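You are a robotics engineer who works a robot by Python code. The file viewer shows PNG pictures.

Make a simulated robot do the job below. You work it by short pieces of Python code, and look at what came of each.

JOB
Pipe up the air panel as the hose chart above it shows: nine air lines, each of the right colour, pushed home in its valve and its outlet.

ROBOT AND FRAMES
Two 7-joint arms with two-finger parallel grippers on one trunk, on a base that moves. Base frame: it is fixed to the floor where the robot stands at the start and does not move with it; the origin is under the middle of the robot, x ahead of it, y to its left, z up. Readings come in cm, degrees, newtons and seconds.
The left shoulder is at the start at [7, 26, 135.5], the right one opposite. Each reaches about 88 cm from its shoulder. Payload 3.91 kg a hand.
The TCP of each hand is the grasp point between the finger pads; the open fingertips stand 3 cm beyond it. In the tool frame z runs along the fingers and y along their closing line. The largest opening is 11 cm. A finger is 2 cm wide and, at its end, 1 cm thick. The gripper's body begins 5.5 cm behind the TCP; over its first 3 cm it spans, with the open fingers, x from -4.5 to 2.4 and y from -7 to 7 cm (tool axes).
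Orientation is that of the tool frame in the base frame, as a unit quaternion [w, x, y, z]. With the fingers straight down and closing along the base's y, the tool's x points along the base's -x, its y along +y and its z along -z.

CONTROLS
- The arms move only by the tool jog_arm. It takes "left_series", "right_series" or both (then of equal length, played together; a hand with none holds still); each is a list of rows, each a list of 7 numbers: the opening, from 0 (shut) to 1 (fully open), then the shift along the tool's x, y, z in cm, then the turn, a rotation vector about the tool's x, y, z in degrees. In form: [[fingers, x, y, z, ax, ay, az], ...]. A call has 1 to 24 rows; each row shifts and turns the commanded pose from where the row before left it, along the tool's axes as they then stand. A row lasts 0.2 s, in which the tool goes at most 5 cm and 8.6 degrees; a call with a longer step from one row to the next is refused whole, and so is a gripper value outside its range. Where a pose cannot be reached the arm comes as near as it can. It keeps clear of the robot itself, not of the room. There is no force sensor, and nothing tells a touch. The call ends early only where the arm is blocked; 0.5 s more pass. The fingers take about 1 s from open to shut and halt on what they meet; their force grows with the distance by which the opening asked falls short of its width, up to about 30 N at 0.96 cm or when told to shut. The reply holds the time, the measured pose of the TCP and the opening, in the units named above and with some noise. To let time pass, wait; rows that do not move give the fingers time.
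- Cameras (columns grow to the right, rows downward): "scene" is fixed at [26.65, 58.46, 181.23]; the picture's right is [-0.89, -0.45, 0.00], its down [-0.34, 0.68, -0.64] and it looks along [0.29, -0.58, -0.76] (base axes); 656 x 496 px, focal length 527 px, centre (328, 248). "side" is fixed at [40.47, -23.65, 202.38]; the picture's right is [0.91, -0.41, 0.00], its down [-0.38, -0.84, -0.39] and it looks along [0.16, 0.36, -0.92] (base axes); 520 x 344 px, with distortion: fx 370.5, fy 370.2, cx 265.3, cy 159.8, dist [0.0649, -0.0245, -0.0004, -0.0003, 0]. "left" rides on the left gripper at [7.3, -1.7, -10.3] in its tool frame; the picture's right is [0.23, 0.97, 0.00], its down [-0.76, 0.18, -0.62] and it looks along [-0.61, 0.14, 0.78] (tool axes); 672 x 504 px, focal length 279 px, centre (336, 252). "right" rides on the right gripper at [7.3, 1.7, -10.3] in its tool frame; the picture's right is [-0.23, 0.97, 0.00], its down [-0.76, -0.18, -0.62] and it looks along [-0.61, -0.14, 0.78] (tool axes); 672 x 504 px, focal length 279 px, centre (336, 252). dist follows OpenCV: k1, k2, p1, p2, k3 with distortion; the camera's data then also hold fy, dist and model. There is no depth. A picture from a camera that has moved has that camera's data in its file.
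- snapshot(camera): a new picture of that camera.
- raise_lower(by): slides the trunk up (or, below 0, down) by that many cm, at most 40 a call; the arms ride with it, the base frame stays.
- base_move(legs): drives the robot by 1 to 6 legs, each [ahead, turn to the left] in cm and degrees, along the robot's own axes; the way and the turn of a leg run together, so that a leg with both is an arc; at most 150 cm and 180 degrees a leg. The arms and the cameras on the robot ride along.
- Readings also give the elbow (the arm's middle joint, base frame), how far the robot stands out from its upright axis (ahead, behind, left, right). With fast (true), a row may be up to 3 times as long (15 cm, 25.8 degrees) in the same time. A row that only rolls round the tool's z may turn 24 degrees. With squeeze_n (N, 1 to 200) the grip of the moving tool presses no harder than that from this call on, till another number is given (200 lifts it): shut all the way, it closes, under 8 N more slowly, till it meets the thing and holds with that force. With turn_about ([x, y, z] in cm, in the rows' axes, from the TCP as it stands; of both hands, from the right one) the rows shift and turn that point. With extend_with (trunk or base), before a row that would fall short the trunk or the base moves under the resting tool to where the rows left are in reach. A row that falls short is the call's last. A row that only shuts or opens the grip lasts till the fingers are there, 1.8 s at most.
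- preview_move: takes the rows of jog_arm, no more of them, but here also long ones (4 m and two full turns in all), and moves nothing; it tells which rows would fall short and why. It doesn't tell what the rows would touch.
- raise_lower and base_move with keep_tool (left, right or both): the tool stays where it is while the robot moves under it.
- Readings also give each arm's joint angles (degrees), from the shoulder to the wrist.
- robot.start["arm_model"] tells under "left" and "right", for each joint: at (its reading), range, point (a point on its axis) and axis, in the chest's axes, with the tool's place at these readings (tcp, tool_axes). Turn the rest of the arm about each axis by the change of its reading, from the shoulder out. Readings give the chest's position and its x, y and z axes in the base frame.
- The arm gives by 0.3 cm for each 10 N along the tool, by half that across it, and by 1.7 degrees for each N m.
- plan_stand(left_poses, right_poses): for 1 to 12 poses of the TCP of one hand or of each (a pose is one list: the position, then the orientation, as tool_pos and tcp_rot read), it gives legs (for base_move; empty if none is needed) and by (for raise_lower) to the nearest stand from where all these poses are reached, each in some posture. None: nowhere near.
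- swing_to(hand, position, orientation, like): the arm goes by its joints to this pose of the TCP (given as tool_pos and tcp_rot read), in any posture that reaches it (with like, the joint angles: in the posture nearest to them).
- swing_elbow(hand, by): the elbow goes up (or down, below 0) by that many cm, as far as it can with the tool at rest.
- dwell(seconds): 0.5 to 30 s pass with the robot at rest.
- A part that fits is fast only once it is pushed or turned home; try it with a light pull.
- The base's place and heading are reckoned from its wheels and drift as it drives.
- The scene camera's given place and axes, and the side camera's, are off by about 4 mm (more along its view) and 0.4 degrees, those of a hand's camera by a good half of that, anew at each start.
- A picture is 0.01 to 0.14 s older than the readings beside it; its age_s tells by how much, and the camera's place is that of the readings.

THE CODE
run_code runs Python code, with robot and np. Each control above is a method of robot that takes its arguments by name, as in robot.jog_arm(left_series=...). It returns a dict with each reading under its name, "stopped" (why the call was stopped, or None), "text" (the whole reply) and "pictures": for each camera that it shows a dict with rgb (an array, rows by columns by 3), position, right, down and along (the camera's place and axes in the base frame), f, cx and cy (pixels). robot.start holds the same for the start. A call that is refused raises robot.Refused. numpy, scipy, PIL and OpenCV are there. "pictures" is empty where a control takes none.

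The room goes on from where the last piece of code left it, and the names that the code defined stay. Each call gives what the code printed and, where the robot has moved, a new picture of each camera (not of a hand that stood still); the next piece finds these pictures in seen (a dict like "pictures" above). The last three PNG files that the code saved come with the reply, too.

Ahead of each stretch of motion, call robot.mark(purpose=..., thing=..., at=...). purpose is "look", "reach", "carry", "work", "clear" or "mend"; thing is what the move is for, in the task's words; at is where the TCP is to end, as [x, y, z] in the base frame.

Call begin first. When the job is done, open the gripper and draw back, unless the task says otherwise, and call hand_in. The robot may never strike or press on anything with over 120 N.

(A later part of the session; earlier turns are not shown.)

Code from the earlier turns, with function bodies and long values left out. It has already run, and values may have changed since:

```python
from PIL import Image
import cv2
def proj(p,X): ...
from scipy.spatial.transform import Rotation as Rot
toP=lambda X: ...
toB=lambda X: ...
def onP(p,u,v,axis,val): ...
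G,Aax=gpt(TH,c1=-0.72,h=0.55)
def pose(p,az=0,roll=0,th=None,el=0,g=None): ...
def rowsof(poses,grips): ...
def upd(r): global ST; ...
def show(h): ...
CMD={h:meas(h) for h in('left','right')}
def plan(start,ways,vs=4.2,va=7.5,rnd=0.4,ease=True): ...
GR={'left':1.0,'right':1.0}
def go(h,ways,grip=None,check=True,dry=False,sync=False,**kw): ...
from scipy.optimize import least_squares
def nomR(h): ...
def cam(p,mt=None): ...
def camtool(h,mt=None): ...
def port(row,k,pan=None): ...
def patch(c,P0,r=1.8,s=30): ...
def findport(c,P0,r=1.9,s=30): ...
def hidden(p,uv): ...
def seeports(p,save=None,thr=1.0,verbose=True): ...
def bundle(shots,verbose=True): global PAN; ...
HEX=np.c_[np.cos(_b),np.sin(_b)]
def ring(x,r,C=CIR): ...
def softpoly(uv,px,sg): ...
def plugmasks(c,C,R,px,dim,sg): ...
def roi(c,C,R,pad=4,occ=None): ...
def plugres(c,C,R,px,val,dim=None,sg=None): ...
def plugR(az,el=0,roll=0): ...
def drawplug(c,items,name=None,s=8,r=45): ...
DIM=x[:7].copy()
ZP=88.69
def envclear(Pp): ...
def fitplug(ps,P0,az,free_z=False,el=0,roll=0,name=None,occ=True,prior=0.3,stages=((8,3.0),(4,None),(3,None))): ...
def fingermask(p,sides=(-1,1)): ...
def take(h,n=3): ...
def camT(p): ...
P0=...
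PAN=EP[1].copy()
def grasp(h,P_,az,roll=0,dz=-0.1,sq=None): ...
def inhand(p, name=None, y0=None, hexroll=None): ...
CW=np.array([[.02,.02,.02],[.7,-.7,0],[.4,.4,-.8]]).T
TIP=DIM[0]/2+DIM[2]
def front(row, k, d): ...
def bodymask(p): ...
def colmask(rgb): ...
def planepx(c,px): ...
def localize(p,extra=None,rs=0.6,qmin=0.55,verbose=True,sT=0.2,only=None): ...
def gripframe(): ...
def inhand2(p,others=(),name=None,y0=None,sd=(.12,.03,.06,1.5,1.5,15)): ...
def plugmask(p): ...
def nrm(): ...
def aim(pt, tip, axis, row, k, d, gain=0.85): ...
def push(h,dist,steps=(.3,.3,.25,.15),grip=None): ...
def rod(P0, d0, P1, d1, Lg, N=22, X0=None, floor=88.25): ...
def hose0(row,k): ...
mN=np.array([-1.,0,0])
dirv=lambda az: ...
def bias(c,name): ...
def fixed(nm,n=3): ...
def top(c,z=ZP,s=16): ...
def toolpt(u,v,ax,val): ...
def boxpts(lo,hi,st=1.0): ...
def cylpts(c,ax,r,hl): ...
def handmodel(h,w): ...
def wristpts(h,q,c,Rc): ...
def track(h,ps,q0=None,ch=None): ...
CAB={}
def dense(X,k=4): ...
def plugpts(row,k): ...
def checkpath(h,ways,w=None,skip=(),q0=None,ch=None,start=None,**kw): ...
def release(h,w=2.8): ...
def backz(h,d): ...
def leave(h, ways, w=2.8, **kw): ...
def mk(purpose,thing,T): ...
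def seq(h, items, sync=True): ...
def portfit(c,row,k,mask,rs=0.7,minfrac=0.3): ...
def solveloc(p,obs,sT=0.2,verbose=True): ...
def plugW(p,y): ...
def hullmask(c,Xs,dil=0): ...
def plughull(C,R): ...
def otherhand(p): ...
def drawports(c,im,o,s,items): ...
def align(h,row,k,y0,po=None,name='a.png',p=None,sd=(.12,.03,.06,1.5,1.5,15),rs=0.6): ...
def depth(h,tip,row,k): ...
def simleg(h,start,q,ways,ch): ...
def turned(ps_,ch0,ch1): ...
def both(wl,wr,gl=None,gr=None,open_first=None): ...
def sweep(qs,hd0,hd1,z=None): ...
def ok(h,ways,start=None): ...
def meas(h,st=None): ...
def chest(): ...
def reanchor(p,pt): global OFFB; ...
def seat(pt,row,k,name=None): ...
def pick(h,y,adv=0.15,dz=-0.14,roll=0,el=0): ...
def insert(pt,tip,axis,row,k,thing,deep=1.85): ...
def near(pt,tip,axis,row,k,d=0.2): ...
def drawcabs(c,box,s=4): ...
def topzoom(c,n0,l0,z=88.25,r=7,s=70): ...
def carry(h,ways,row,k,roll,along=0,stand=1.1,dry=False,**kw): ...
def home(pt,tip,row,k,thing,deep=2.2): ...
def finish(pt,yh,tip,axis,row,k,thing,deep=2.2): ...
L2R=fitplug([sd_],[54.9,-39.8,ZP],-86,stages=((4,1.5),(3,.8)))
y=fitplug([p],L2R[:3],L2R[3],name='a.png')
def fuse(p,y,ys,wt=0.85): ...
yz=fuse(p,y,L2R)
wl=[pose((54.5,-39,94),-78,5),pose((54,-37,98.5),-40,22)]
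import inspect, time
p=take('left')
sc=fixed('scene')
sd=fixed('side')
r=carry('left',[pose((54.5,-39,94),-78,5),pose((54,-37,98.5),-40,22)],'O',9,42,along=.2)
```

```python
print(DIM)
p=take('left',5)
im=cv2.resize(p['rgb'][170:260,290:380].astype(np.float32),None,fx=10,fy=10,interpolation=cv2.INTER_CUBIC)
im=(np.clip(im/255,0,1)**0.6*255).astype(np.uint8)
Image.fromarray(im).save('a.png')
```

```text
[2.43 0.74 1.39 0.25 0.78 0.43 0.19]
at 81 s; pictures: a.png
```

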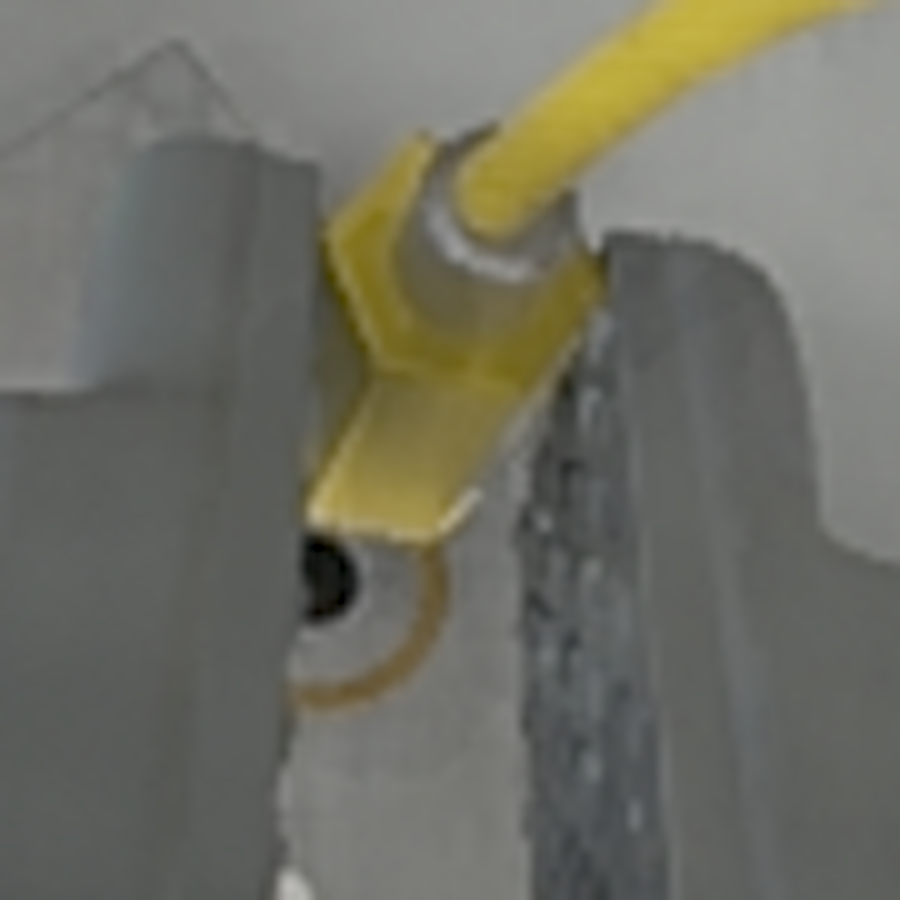

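```python
def cornerfit(p,back,frontc,org=(290,170),s=10,y0=(.2,0,-.05,-1,1,0),sd=(.15,.03,.08,3,3,15)):
    ct=camtool(p['h']);B=gripframe();Lb,Rb=DIM[:2]
    mk_=lambda y:(G+B@y[:3],B@Rot.from_euler('ZYX',[y[3],-y[4],y[5]],degrees=True).as_matrix())
    px=lambda a:np.array(org)+(np.array(a,float)+.5)/s-.5
    y0=np.array(y0,float)
    def f(y):
        C,R=mk_(y);out=[]
        for pts,x in((back,-Lb/2),(frontc,Lb/2)):
            U=proj(ct,C+ring(x,Rb,HEX)@R.T)
            for a in px(pts): out.append(U[np.linalg.norm(U-a,axis=1).argmin()]-a)
        return np.r_[np.ravel(out)/.5,(y-y0)/np.array(sd)]
    s_=least_squares(f,y0,x_scale=[1,1,1,20,20,40]);y=s_.x;C,R=mk_(y);tip=C+R[:,0]*TIP
    print('corner fit',y,'res px',(s_.fun[:-6]*.5).round(1),'tip',B.T@(tip-G));return y,tip,R[:,0]
yc,tipc,axc=cornerfit(p,[(422,133),(328,238),(375,362),(520,388),(608,283)],[(308,520),(440,542)])
c=cam(p);Image.fromarray(drawplug(c,[plugW(p,yc)],s=10,r=40)).save('a.png')
print(camtool('left')['cx'],p['cx'],CW)
y,tip,axis=inhand2(p,y0=yc,sd=(.03,.01,.02,.5,.5,3),name='b.png')
```

```text
corner fit [ 0.23  0.01 -0.08 -0.22  0.14 -0.46] res px [-0.8 -0.2 -0.3 -0.8  0.4  0.   0.3  0.3  0.1  0.6  0.4 -0.  -0.4  0.1] tip [ 2.83  0.   -0.08]
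335.5 335.5 [[ 0.02  0.7   0.4 ]
 [ 0.02 -0.7   0.4 ]
 [ 0.02  0.   -0.8 ]]
  in hand [ 0.24  0.   -0.07 -1.93  0.15  1.01] rms 4.23 tip(grip fr) [ 2.85 -0.09 -0.06] tip(panel) [ 64.05 -38.24  98.81]
at 81 s; pictures: a.png, b.png
```

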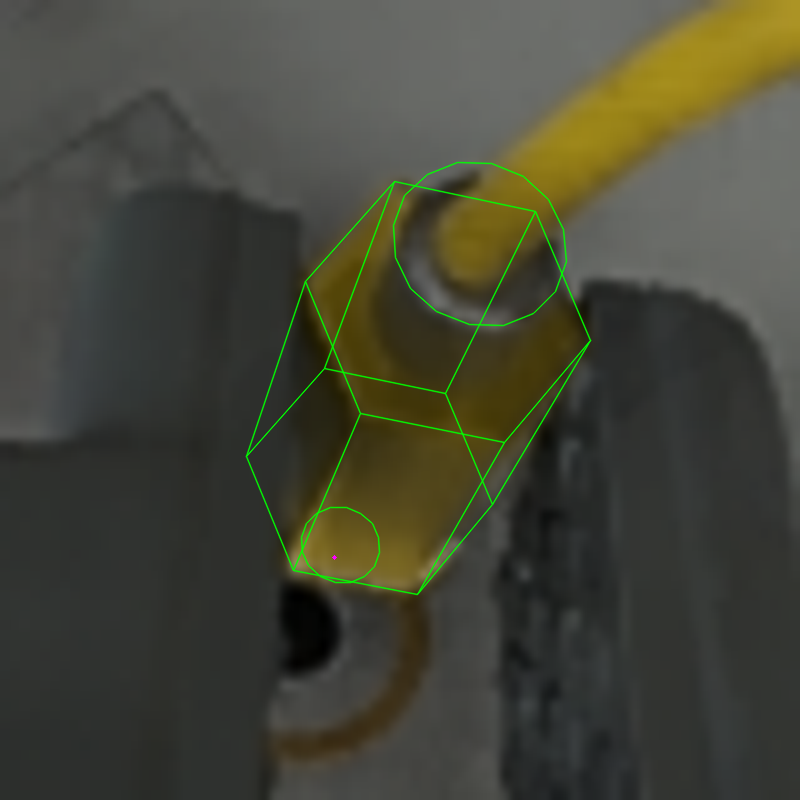

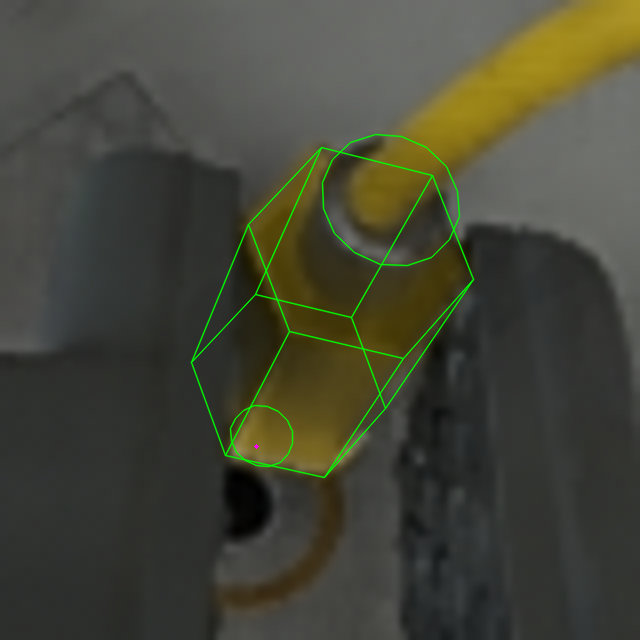

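```python
TIGHT=(.005,.002,.004,.08,.08,.5)
def finish(pt,yh,tip,axis,row,k,thing,deep=2.2,sd=(.12,.03,.06,1.5,1.5,15)):
    h=pt['h'];mk('work',thing,aim(pt,tip,axis,row,k,-1.35)[0])
    for i in range(2):
        near(pt,tip,axis,row,k,0.25-0.08*i);pt,y2,tip,axis=align(h,row,k,yh,name='b.png',sd=sd);e=toP(pt['T']+pt['R']@tip)-port(row,k)
        if np.hypot(*e[1:])<0.13: break
    else: print('NOT ALIGNED');return pt,tip
    p3=home(pt,tip,row,k,thing,deep);inhand2(p3,y0=yh,name='a.png');return p3,tip
yh=np.array([.22,0,-.07,-.4,.3,0])
pt,y_,tip,axis=align('left','O',9,yh,sd=TIGHT)
p3,tip=finish(pt,yh,tip,axis,'O',9,'yellow air line into outlet BLOW OFF',sd=TIGHT)
```

```text
no ports
  in hand [ 0.22  0.   -0.07 -0.63  0.25  0.2 ] rms 4.65 tip(grip fr) [ 2.83 -0.03 -0.05] tip(panel) [ 64.03 -38.19  98.78]
  target port [-0.01 -0.1 ] q0.92 v0.25
  left ['O9'] dT [0.03 0.01 0.09] sd [0.19 0.04 0.06] dR [ 0.   -0.01  0.  ] px 0.01
  tip - port [-1.13 -0.06 -0.13] axis [57.3   0.49  0.32]
err [ 0.02 -0.13 -0.04] deg [ 0.   -0.22 -0.07]
left grip pt [ 62.11 -38.26  98.92] axis [ 1.    0.01 -0.01] w 1.35 q [ 60.4   3.7 -80.1  68.  -16.  -55.2 143.8] sw [72.] elbow [ 47.   3. 118.] cab [14.2] chest z 136.06 t 81.9
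no ports
  in hand [ 0.22  0.   -0.07 -0.64  0.24  0.06] rms 4.47 tip(grip fr) [ 2.83 -0.03 -0.05] tip(panel) [ 64.94 -38.27  98.89]
  target port [-0.09 -0.09] q0.88 v0.18
  left ['O9'] dT [0.04 0.08 0.08] sd [0.19 0.04 0.07] dR [ 0. -0.  0.] px 0.01
  tip - port [-0.21 -0.06 -0.03] axis [57.3   0.48  0.32]
err [-0.59 -0.03  0.17] deg [ 0.1   0.61 -0.52]
left grip pt [ 63.9  -38.22  99.09] axis [ 1.    0.   -0.02] w 1.35 q [ 60.8   3.7 -78.5  64.6 -17.  -51.5 142.4] sw [72.] elbow [ 48.   3. 118.] cab [14.3] chest z 135.99 t 83.2
no ports
  ports [] tip - port (as gripped) [ 1.54 -0.14  0.03]
err [ 0.34 -0.05  0.13] deg [-0.2   0.11 -0.11]
left grip pt [ 63.9  -38.25  99.07] axis [ 1.    0.01 -0.01] w 1.35 q [ 60.7   3.7 -79.   65.2 -15.8 -52.6 142.2] sw [72.] elbow [ 48.   3. 118.] cab [14.2] chest z 135.99 t 83.9
no ports
  ports [] tip - port (as gripped) [ 1.53 -0.15  0.04]
  under the pull the hand moved -0.03 (camera) -0.03 (reading) HELD
  in hand [ 0.27 -0.05 -0.06 -3.45  0.99 -4.58] rms 4.29 tip(grip fr) [ 2.87 -0.21 -0.02] tip(panel) [ 66.77 -38.38  99.18]
at 84 s; pictures: scene, left, side, b.png, a.png
```

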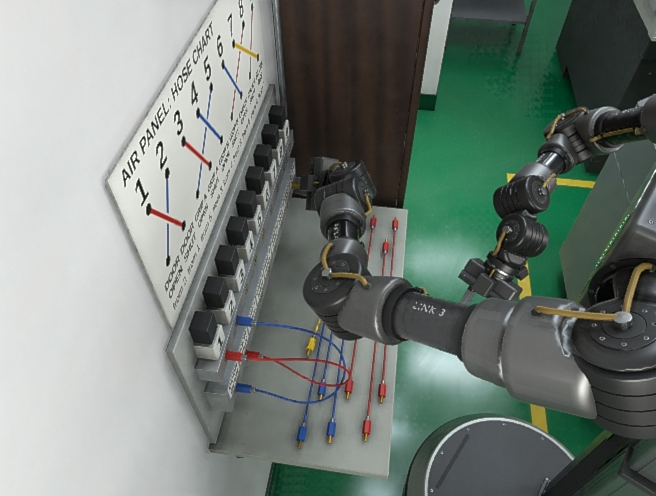

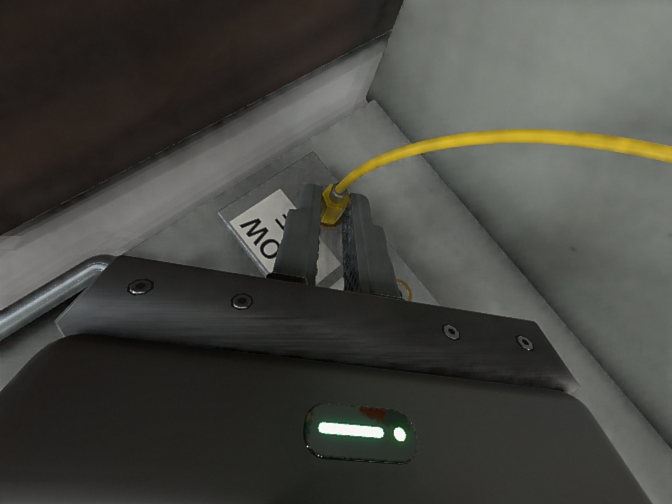

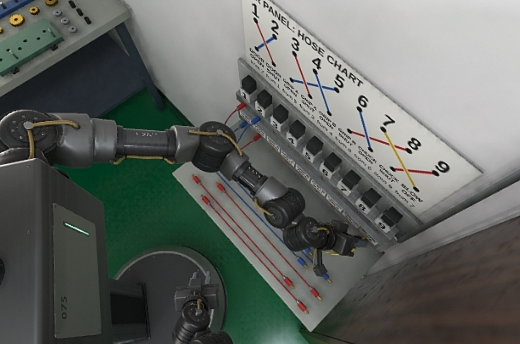

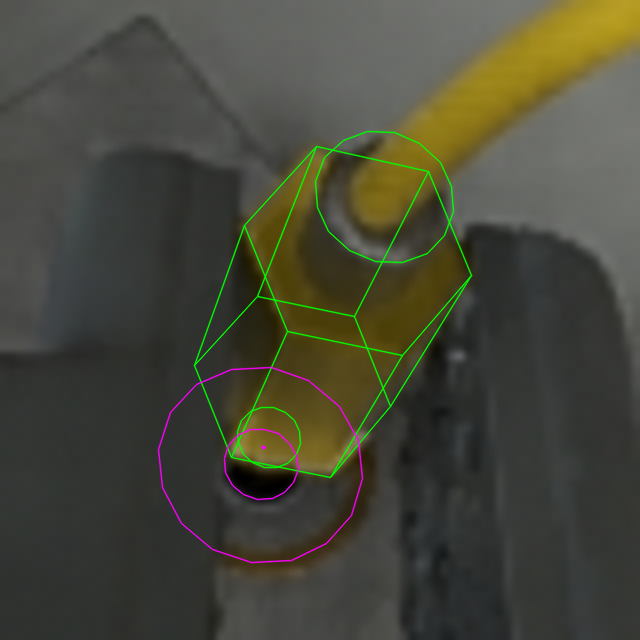

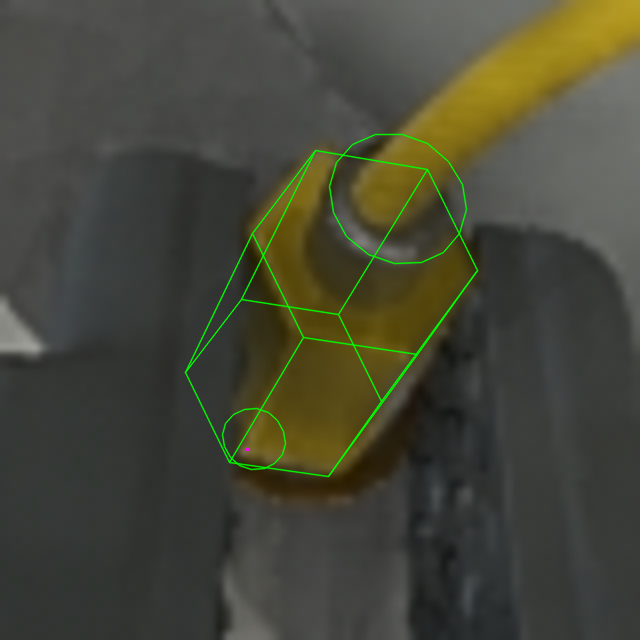

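```python
sc=fixed('scene',5);sd=fixed('side',5)
yl=fitplug([sc],[*onP(sc,(312,345),ZP)[:2],ZP] if False else [56.3,1.5,ZP],90,name='a.png')
CAB['L2']=rod(hose0('O',9),mN,yl[:3]-2*dirv(yl[3]),-dirv(yl[3]),11)
print(CAB['L2'].round(1))
Image.fromarray(drawcabs(sc,(200,150,420,460),4).astype(np.uint8)).save('b.png')
p=take('left');Image.fromarray(drawcabs(cam(p),(0,0,672,300),2).astype(np.uint8)).save('c.png')
```

```text
plug [56.65  1.13 88.69 76.85  0.    0.  ] rms 7.39
[[ 62.  -38.1  99. ]
 [ 60.7 -37.   98.6]
 [ 60.  -35.4  98.1]
 [ 59.7 -33.7  97.6]
 [ 59.4 -32.   97.1]
 [ 59.2 -30.3  96.5]
 [ 59.  -28.6  96. ]
 [ 58.8 -26.9  95.5]
 [ 58.6 -25.2  95. ]
 [ 58.4 -23.4  94.5]
 [ 58.2 -21.7  94. ]
 [ 57.9 -20.   93.5]
 [ 57.7 -18.3  93. ]
 [ 57.5 -16.5  92.5]
 [ 57.3 -14.8  92. ]
 [ 57.1 -13.1  91.5]
 [ 56.9 -11.3  91.1]
 [ 56.7  -9.6  90.6]
 [ 56.5  -7.9  90.1]
 [ 56.3  -6.1  89.7]
 [ 56.2  -4.4  89.3]
 [ 56.1  -2.6  88.9]
 [ 56.2  -0.8  88.7]]
at 84 s; pictures: a.png, b.png, c.png
```

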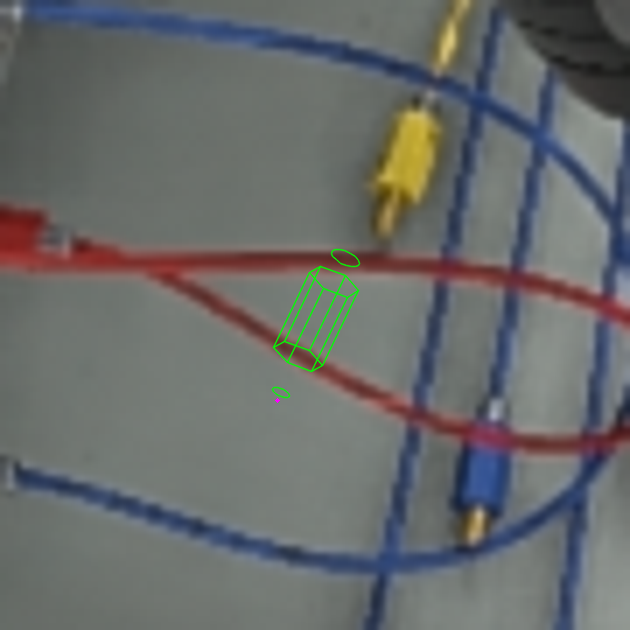

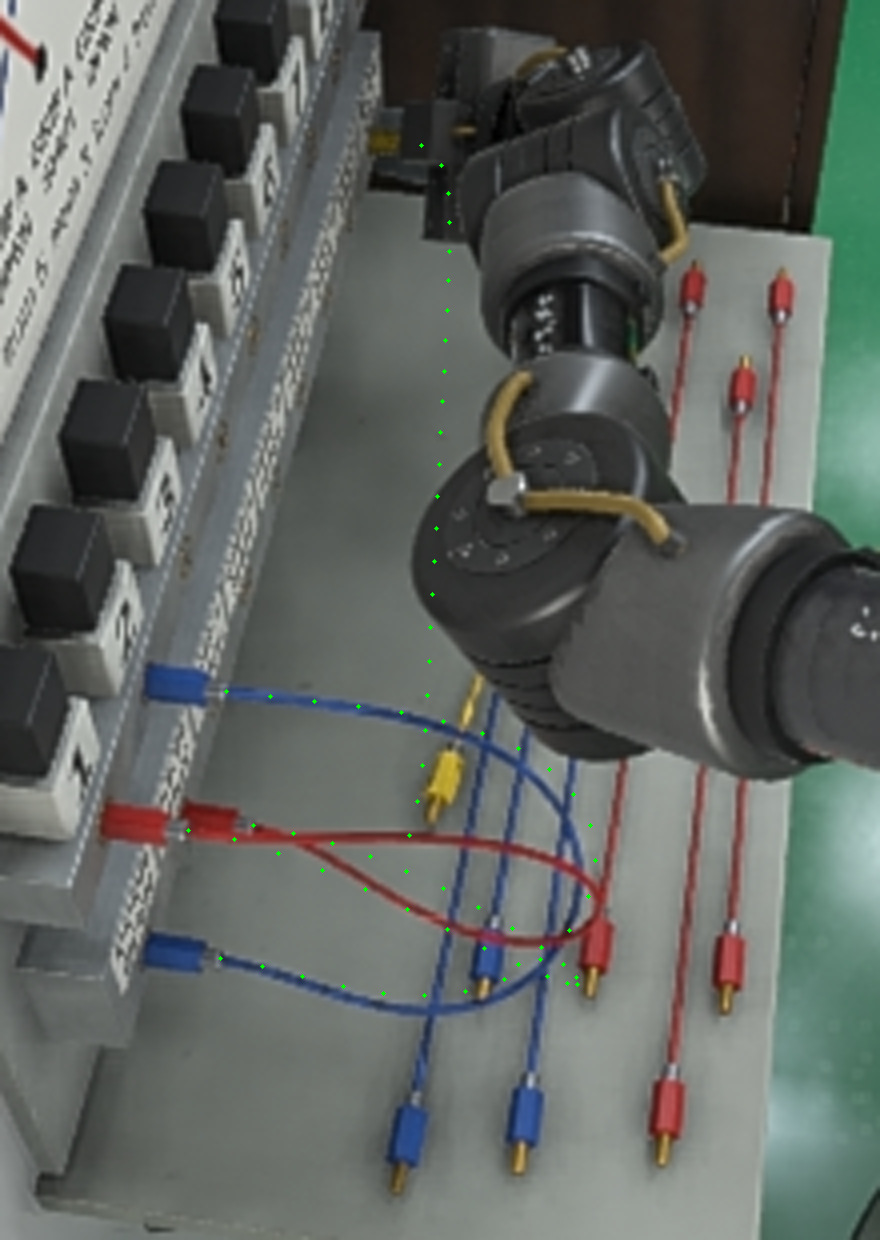

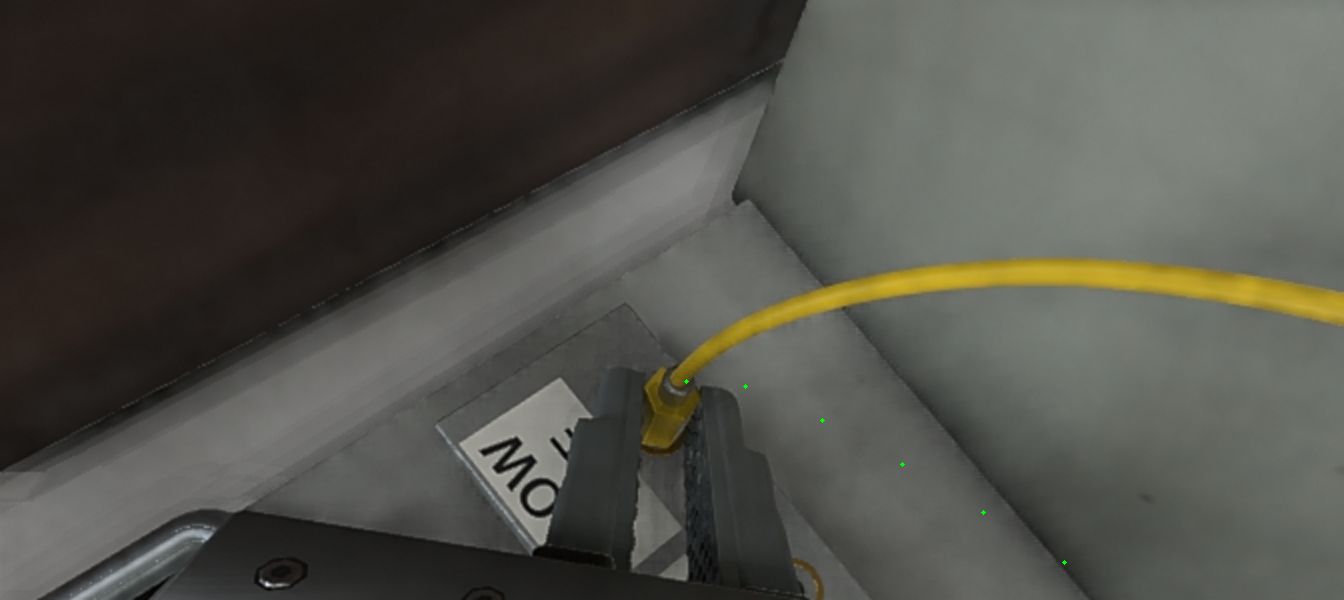

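```python
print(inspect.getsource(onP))
P0=onP(sc,(311,344),ZP);print(P0)
yl=fitplug([sc],P0,85,name='a.png');YL=yl
CAB['L2']=rod(hose0('O',9),mN,yl[:3]-2*dirv(yl[3]),-dirv(yl[3]),11)
print(CAB['L2'].round(1))
Image.fromarray(drawcabs(cam(p),(0,0,672,300),2).astype(np.uint8)).save('c.png')
```

```text
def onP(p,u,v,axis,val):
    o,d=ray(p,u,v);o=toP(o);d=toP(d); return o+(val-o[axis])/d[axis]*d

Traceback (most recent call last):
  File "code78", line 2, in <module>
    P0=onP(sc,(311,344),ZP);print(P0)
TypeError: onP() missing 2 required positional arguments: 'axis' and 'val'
at 84 s; pictures: none, as the robot has not moved
```

```python
P0=onP(sc,311,344,2,ZP);print(P0)
yl=fitplug([sc],P0,85,name='a.png');YL=yl
CAB['L2']=rod(hose0('O',9),mN,yl[:3]-2*dirv(yl[3]),-dirv(yl[3]),11)
print(CAB['L2'].round(1))
Image.fromarray(drawcabs(cam(p),(0,0,672,300),2).astype(np.uint8)).save('c.png')
```

```text
[54.97 -4.2  88.69]
plug [55.06 -4.07 88.69 84.36  0.    0.  ] rms 6.68
[[ 62.  -38.1  99. ]
 [ 60.3 -37.9  98.8]
 [ 58.7 -37.3  98.2]
 [ 57.4 -36.4  97.4]
 [ 56.4 -35.3  96.5]
 [ 55.6 -34.1  95.5]
 [ 55.  -32.8  94.5]
 [ 54.5 -31.4  93.6]
 [ 54.1 -29.9  92.7]
 [ 53.9 -28.3  91.8]
 [ 53.8 -26.8  91.1]
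 [ 53.7 -25.1  90.4]
 [ 53.7 -23.5  89.9]
 [ 53.7 -21.8  89.4]
 [ 53.7 -20.1  89. ]
 [ 53.8 -18.3  88.8]
 [ 53.9 -16.6  88.6]
 [ 54.1 -14.8  88.5]
 [ 54.2 -13.1  88.5]
 [ 54.4 -11.3  88.5]
 [ 54.5  -9.6  88.6]
 [ 54.7  -7.8  88.7]
 [ 54.9  -6.1  88.7]]
at 84 s; pictures: a.png, c.png
```

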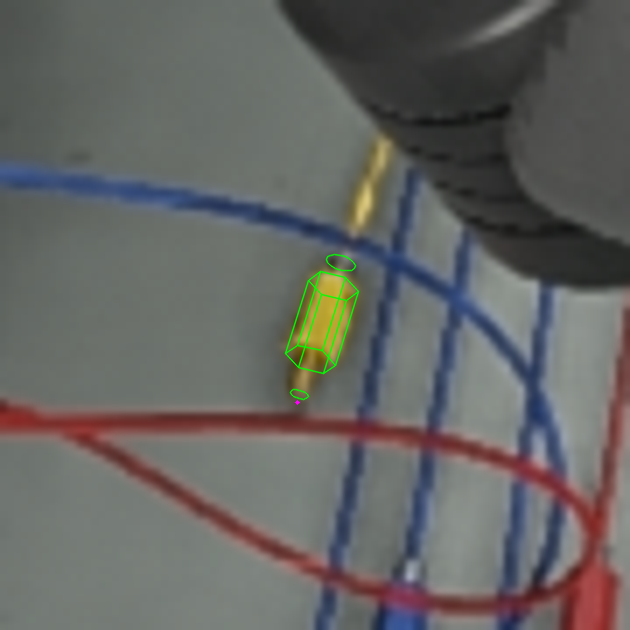

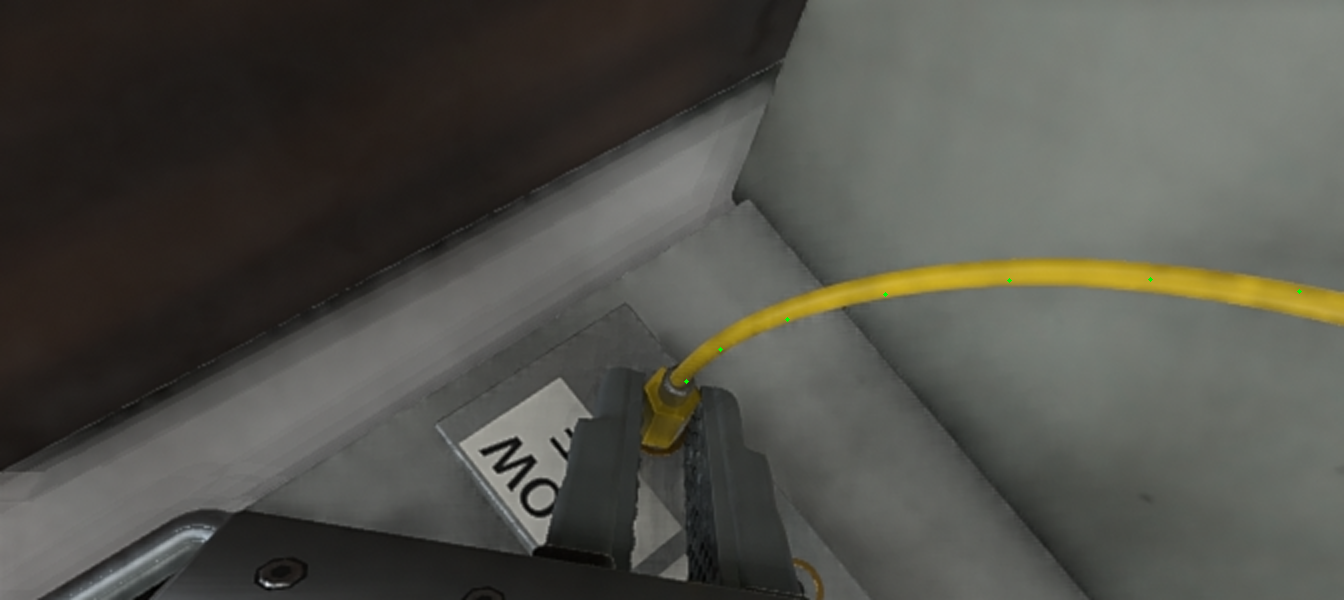

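```python
T,R=CMD['left']
w1=[(T-3*R[:,2]+toB([0,0,1.0]),R),pose((55,-35.5,100.5),-30,28),pose((51,-34,96),-75,8),pose((51.3,-33.6,92),-90,0),pose((52.6,-33.6,90.6),-90,0)]
checkpath('left',w1,w=1.0,start=CMD['left']);print(ok('left',w1))
q,_=checkpath('left',w1[-1:]+[pose((53.2,-33.4,88.7),-90,0),pose((53.2,-28.8,88.6),-90,0)],w=2.2,start=w1[-1],q0=track('left',plan(CMD['left'],w1)[0])[-1])
```

```text
L2-fing      [1.  2.4 2.5 2.6 2.7 2.9 2.9 2.7 2.5 2.4 2.4 2.5 2.4 2.  0.9 0. ]
   O9-fing      [ 1.1  3.1  3.8  4.8  5.8  6.6  7.2  7.7  8.2  8.8  9.4 10.1 10.6 10.8 11.1 10.6]
   L1-elbow     [3.4 3.1 3.2 3.4 3.7 4.  4.4 4.8 5.1 5.5 5.8 6.2 6.4 6.2 5.9 5.5]
  rows 16 margin [28 29 32 33 34 35 35 36 36 36 36 36 36 35 35 34] j [7 7 7 2 2 2 2 2 2 2 2 2 2 2 2 2] q end [ 68.  11. -96.  70. -34. -11.  76.] sw [96.]
True
   env-fing     [0.1 0. ]
   L2-fing      [0.2 0.3]
  rows 2 margin [35 41] j [2 2] q end [ 66.  18. -97.  76. -31. -12.  74.] sw [96.]
at 84 s; pictures: scene, side
```

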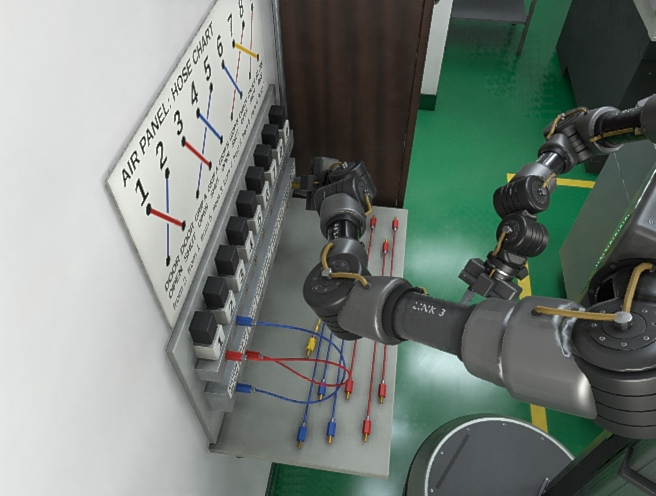

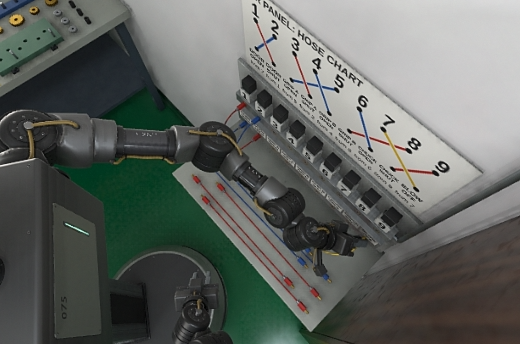

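```python
def leave(h,ways,w=2.8,w1=None,k0=4,pur=None,**kw):
    ps,_=plan(CMD[h],ways,**kw);gs=[w/11 if (w1 is None or i<k0) else w1/11 for i in range(len(ps))];rows=[[w/11,0,0,0,0,0,0]]+rowsof([CMD[h]]+ps,gs)
    for i in range(0,len(rows),24):
        r=upd(robot.jog_arm(**{h+'_series':rows[i:i+24]}));j=min(i+24,len(rows))-2;CMD[h]=ps[j];GR[h]=gs[j];e=meas(h)[0]-CMD[h][0]
        if r.get('stopped') or np.linalg.norm(e)>1: print(r['text']);break
    print('err',toP(e));show(h);return r
w1[-1]=pose((52.3,-33.6,90.7),-90,0)
mk('reach','blue air line',pose((53.2,-28.8,88.6),-90,0)[0])
leave('left',w1,w=2.6,w1=0.3,k0=5)
p=take('left');sd=fixed('side',5)
y=fitplug([p],(53.2,-28.8,ZP),-90,name='a.png')
Image.fromarray(topzoom(cam(p),52.5,-31).astype(np.uint8)).save('b.png')
Image.fromarray(top(sd).astype(np.uint8)).save('c.png')
```

```text
err [-0.05  0.18  0.15]
left grip pt [ 52.26 -33.42  90.85] axis [ 0. -1. -0.] w 0.31 q [ 68.4  10.8 -97.4  70.4 -33.1 -10.8  77.7] sw [97.] elbow [ 51.   6. 122.] cab [20.9] chest z 136.02 t 88.5
plug [ 53.2  -28.56  88.69 -90.55   0.     0.  ] rms 3.16
at 88 s; pictures: scene, left, side, a.png, b.png, c.png
```

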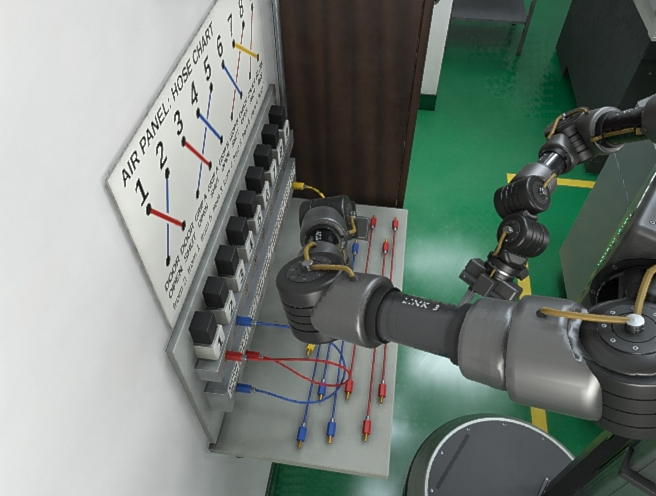

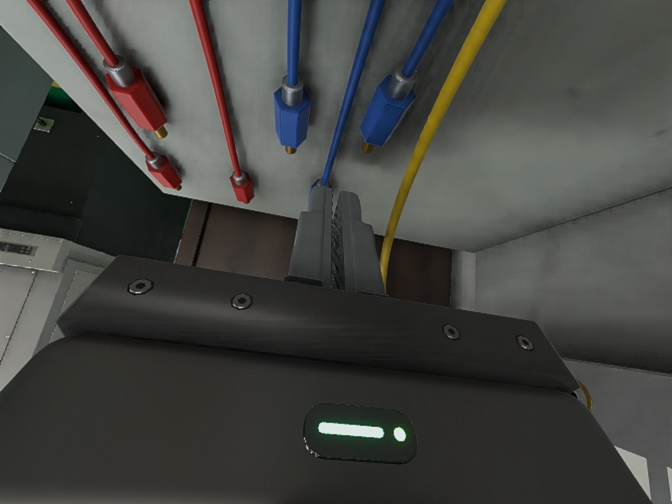

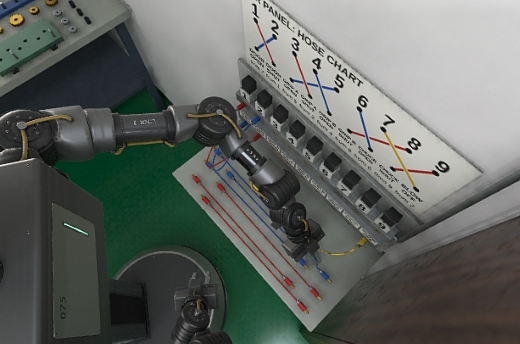

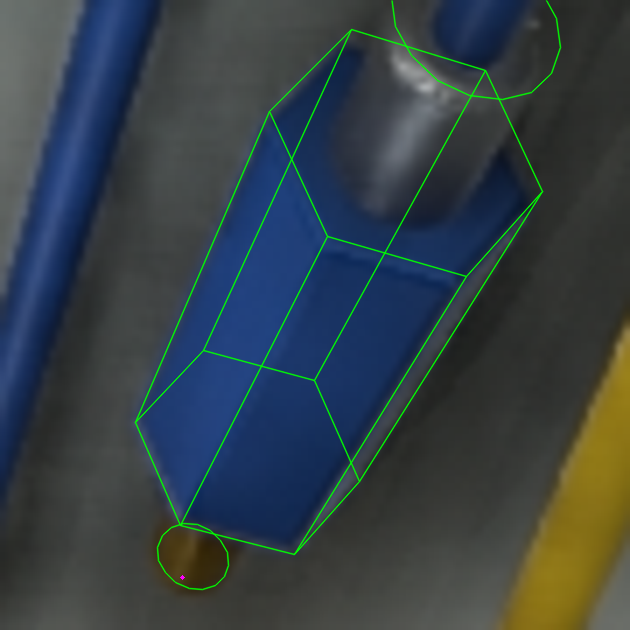

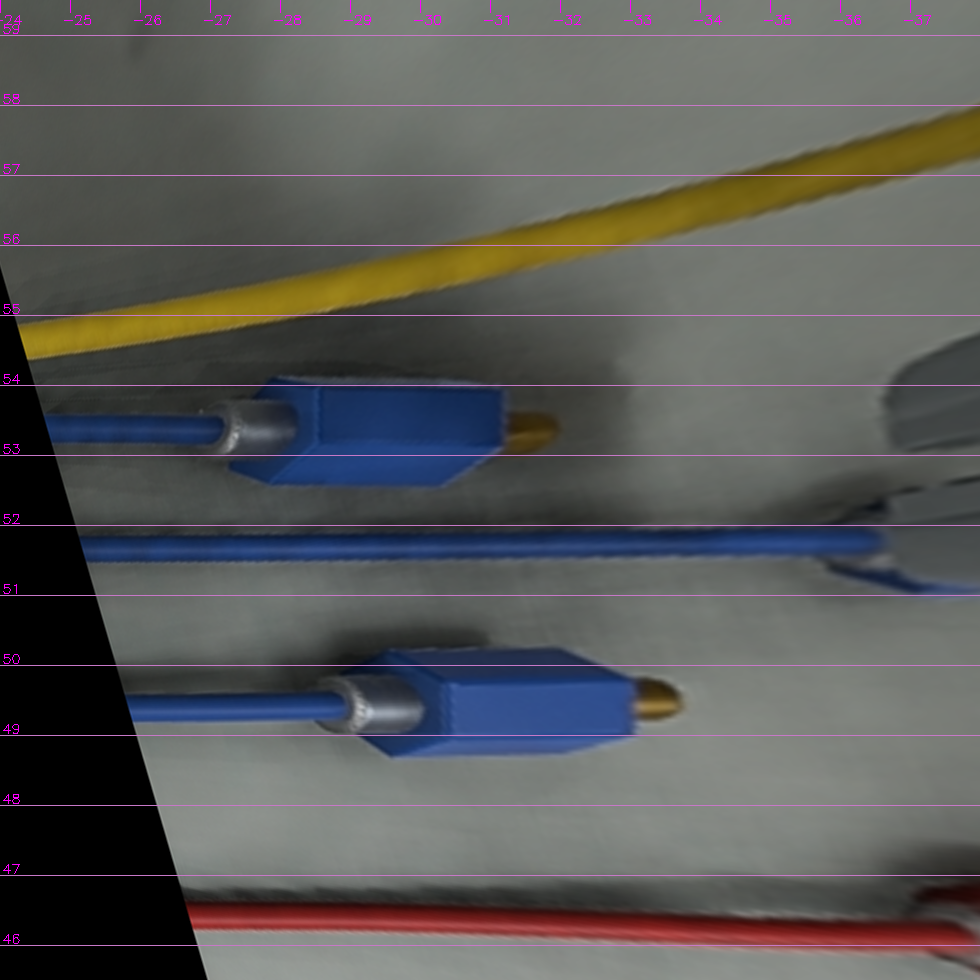

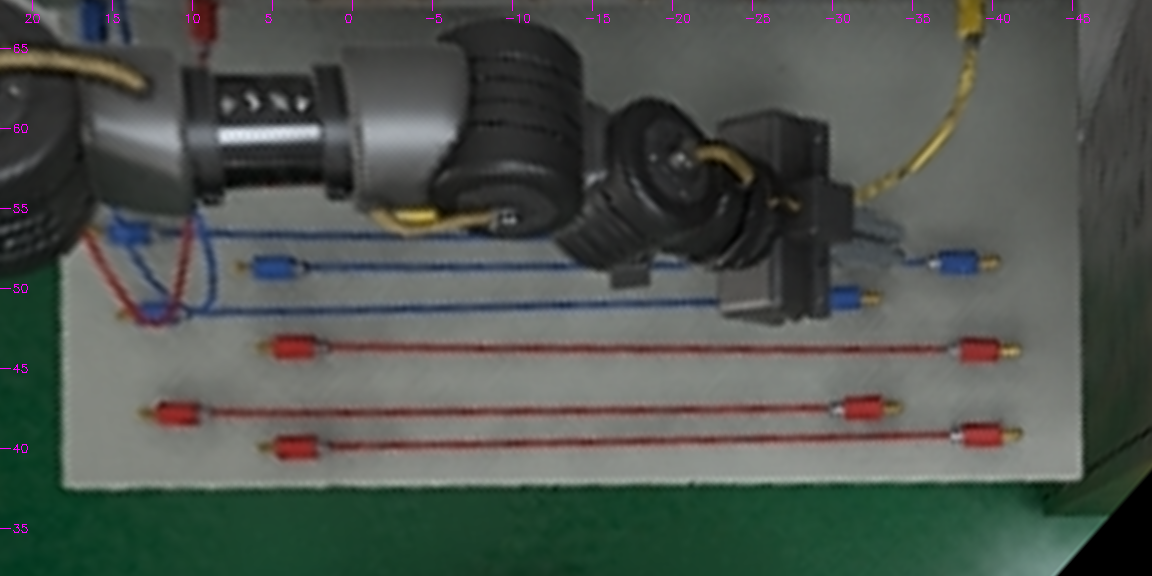

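```python
y=fitplug([p],(53.2,-28.7,88.6),-90,free_z=True,name='a.png',prior=3)
y5=fitplug([p],(49.36,-30.6,88.6),-90,free_z=True,prior=3,name='b.png')
y7=fitplug([p],(42.5,-31.9,88.6),-90,free_z=True,prior=3)
for P_ in[(51.65,-38),(42.5,-31.9),(46.1,-39.1),(40.8,-39.3)]:
    ys=fitplug([sd],(*P_,ZP),-90,stages=((4,1.5),(3,.8)))
y6=fitplug([p],(46.1,-39.1,ZP),-90);y8=fitplug([p],(40.8,-39.3,ZP),-90)
pt=localize(p)
Image.fromarray(seat(pt,'O',9)).save('c.png') if False else None
```

```text
plug [ 53.3  -29.    88.31 -91.46   2.03   0.15] rms 2.62
plug [ 49.48 -30.67  88.35 -88.52   1.22  -2.76] rms 3.2
plug [ 42.51 -31.98  88.4  -88.86   0.64  -0.93] rms 4.9
plug [ 51.59 -37.81  88.69 -90.05   0.     0.  ] rms 1.61
plug [ 42.48 -31.96  88.69 -89.31   0.     0.  ] rms 3.75
plug [ 46.11 -39.12  88.69 -89.79   0.     0.  ] rms 2.21
plug [ 40.81 -39.32  88.69 -89.56   0.     0.  ] rms 2.22
plug [ 46.37 -38.54  88.69 -89.57   0.     0.  ] rms 4.38
plug [ 41.17 -38.71  88.69 -87.93   0.     0.  ] rms 4.42
no ports
at 88 s; pictures: a.png, b.png
```

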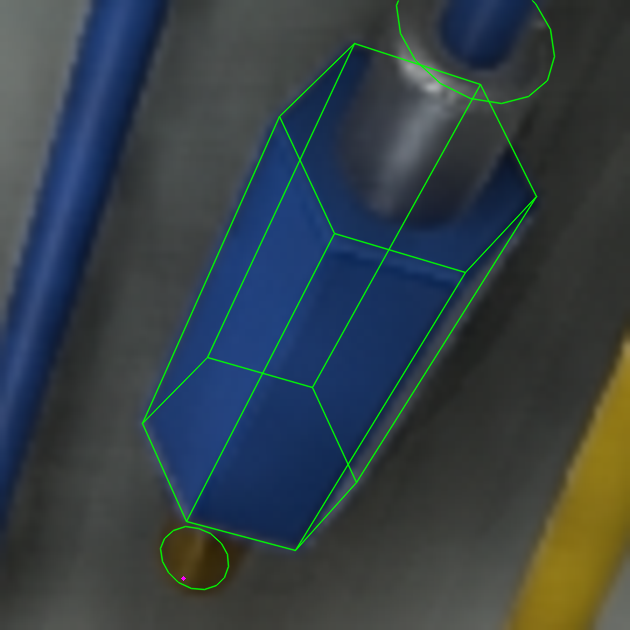

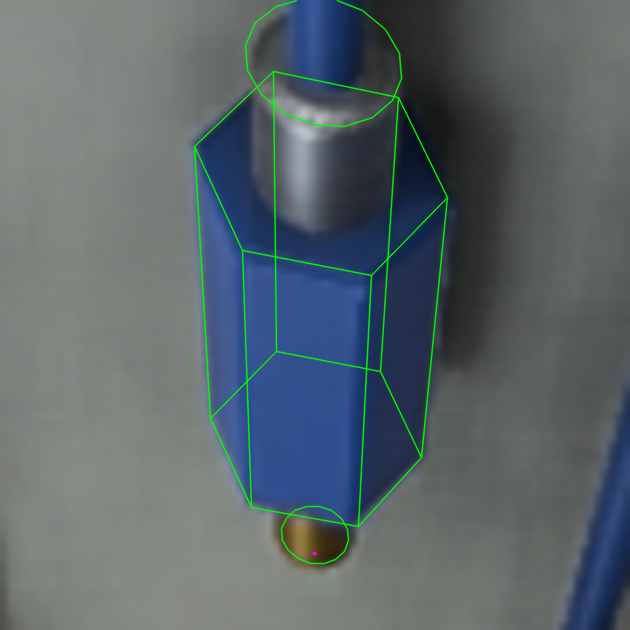

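```python
az=-90.5
r=seq('left',[(pose((53.3,-33.45,89.6),az,0),.3,1),(pose((53.3,-33.4,88.45),az,0),.3,2),(None,2.15,2),(pose((53.28,-28.95,88.42),az,0),2.15,4),(pose((53.28,-28.9,88.33),az,0),2.15,1)])
p=take('left');y=fitplug([p],(53.28,-28.9,88.4),-90,free_z=True,name='a.png',prior=3)
```

```text
err [ 0.05 -0.33  0.27] deg [-0.53  0.    0.  ]
left grip pt [ 53.33 -29.25  88.62] axis [-0.01 -1.    0.01] w 2.1 q [ 66.7  16.7 -99.2  74.2 -29.5  -9.7  74.6] sw [98.] elbow [ 52.  10. 121.] cab [25.4] chest z 135.78 t 91.1
plug [ 53.21 -28.95  88.49 -90.9    0.83   0.05] rms 2.82
at 91 s; pictures: scene, left, side, a.png
```

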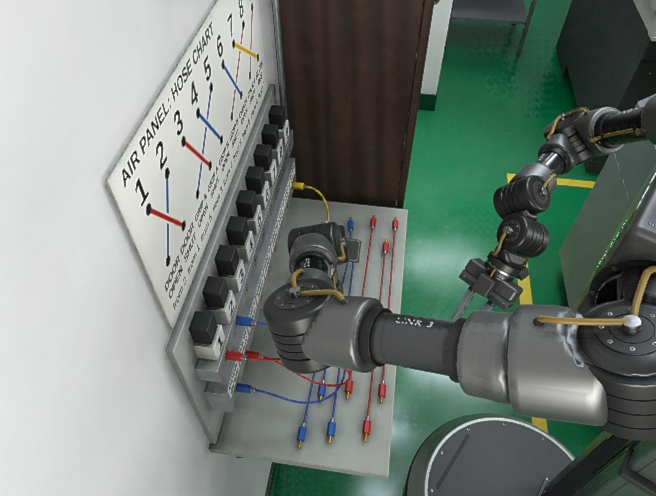

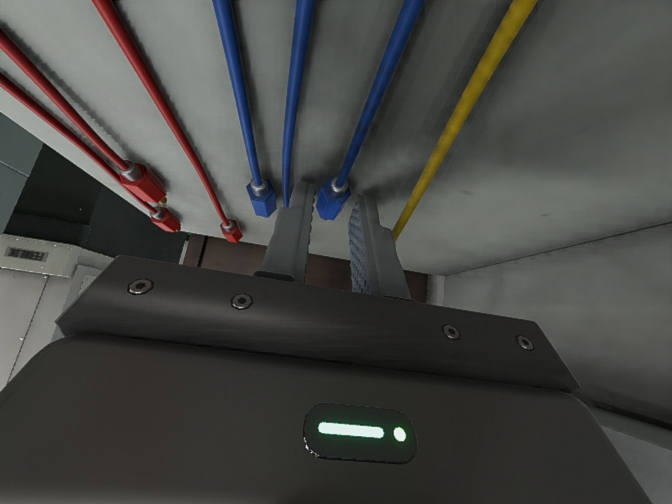

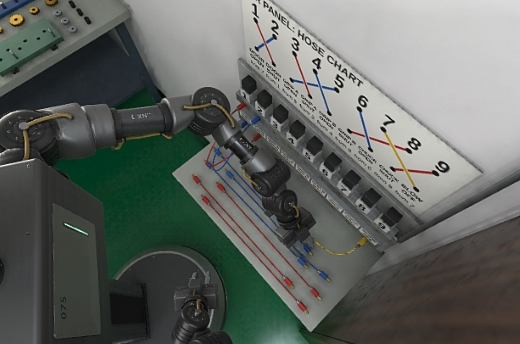

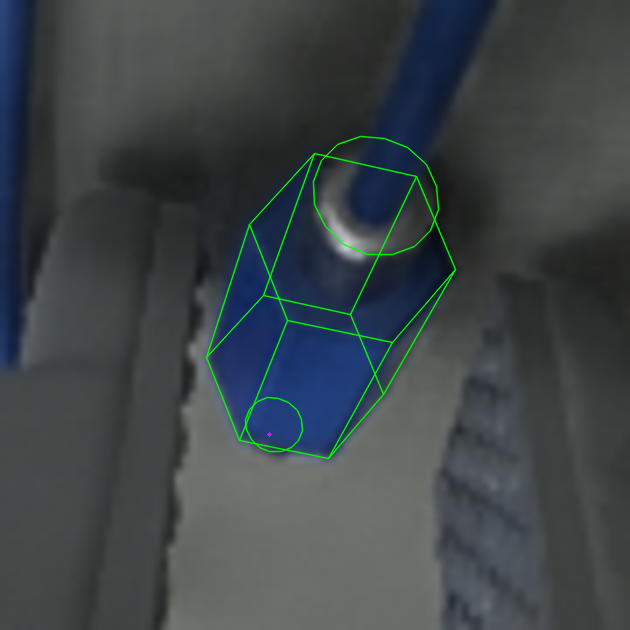

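```python
r=seq('left',[(pose((53.22,-28.75,88.56),-90.8,0),2.15,1),(None,0,1)])
p=take('left');yh,tip,axis=inhand2(p,name='a.png',sd=(.15,.03,.08,3,3,15))
sc=fixed('scene',3)
# rod prediction for candidate carries
def drag(free,row,k,via=None):
    return rod(hose0(row,k),mN,np.array(free[:3])-2*dirv(free[3]),-dirv(free[3]),11)
for fr in[(53.8,8,ZP,88),(53.8,3,ZP,88),(53,1,ZP,88)]:
    X=drag(fr,'O',7);print(fr,X[::2].round(1).tolist())
```

```text
err [0.1  0.08 0.05] deg [ 0.23  0.05 -0.21]
left grip pt [ 53.31 -28.66  88.6 ] axis [-0.02 -1.   -0.  ] w 1.37 q [ 67.   17.1 -99.3  74.6 -30.4  -9.4  74.6] sw [99.] elbow [ 52.  10. 121.] cab [25.7] chest z 135.78 t 91.8
  in hand [ 0.03 -0.   -0.04 -0.97  0.13  1.2 ] rms 2.41 tip(grip fr) [ 2.64 -0.05 -0.03] tip(panel) [ 53.21 -31.3   88.56]
(53.8, 8, 88.69, 88) [[61.9, -25.8, 99.0], [58.6, -25.0, 98.2], [56.2, -23.1, 96.5], [54.7, -20.6, 94.5], [53.8, -17.8, 92.6], [53.3, -14.7, 91.0], [53.1, -11.4, 89.7], [53.1, -8.0, 88.9], [53.2, -4.5, 88.5], [53.4, -1.0, 88.4], [53.6, 2.5, 88.6], [53.7, 6.0, 88.7]]
(53.8, 3, 88.69, 88) [[61.9, -25.8, 99.0], [58.4, -25.7, 98.3], [55.4, -25.2, 96.7], [52.9, -24.0, 94.5], [51.1, -22.0, 92.2], [50.2, -19.3, 90.2], [50.0, -16.1, 88.9], [50.6, -12.6, 88.3], [51.4, -9.2, 88.2], [52.5, -5.9, 88.3], [53.3, -2.5, 88.6], [53.7, 1.0, 88.7]]
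(53, 1, 88.69, 88) [[61.9, -25.8, 99.0], [58.4, -25.9, 98.4], [55.3, -25.8, 96.8], [52.6, -25.1, 94.7], [50.4, -23.6, 92.4], [49.1, -21.1, 90.3], [48.8, -17.9, 88.9], [49.3, -14.5, 88.3], [50.3, -11.1, 88.2], [51.4, -7.8, 88.3], [52.4, -4.5, 88.6], [52.9, -1.0, 88.7]]
at 92 s; pictures: scene, left, side, a.png
```

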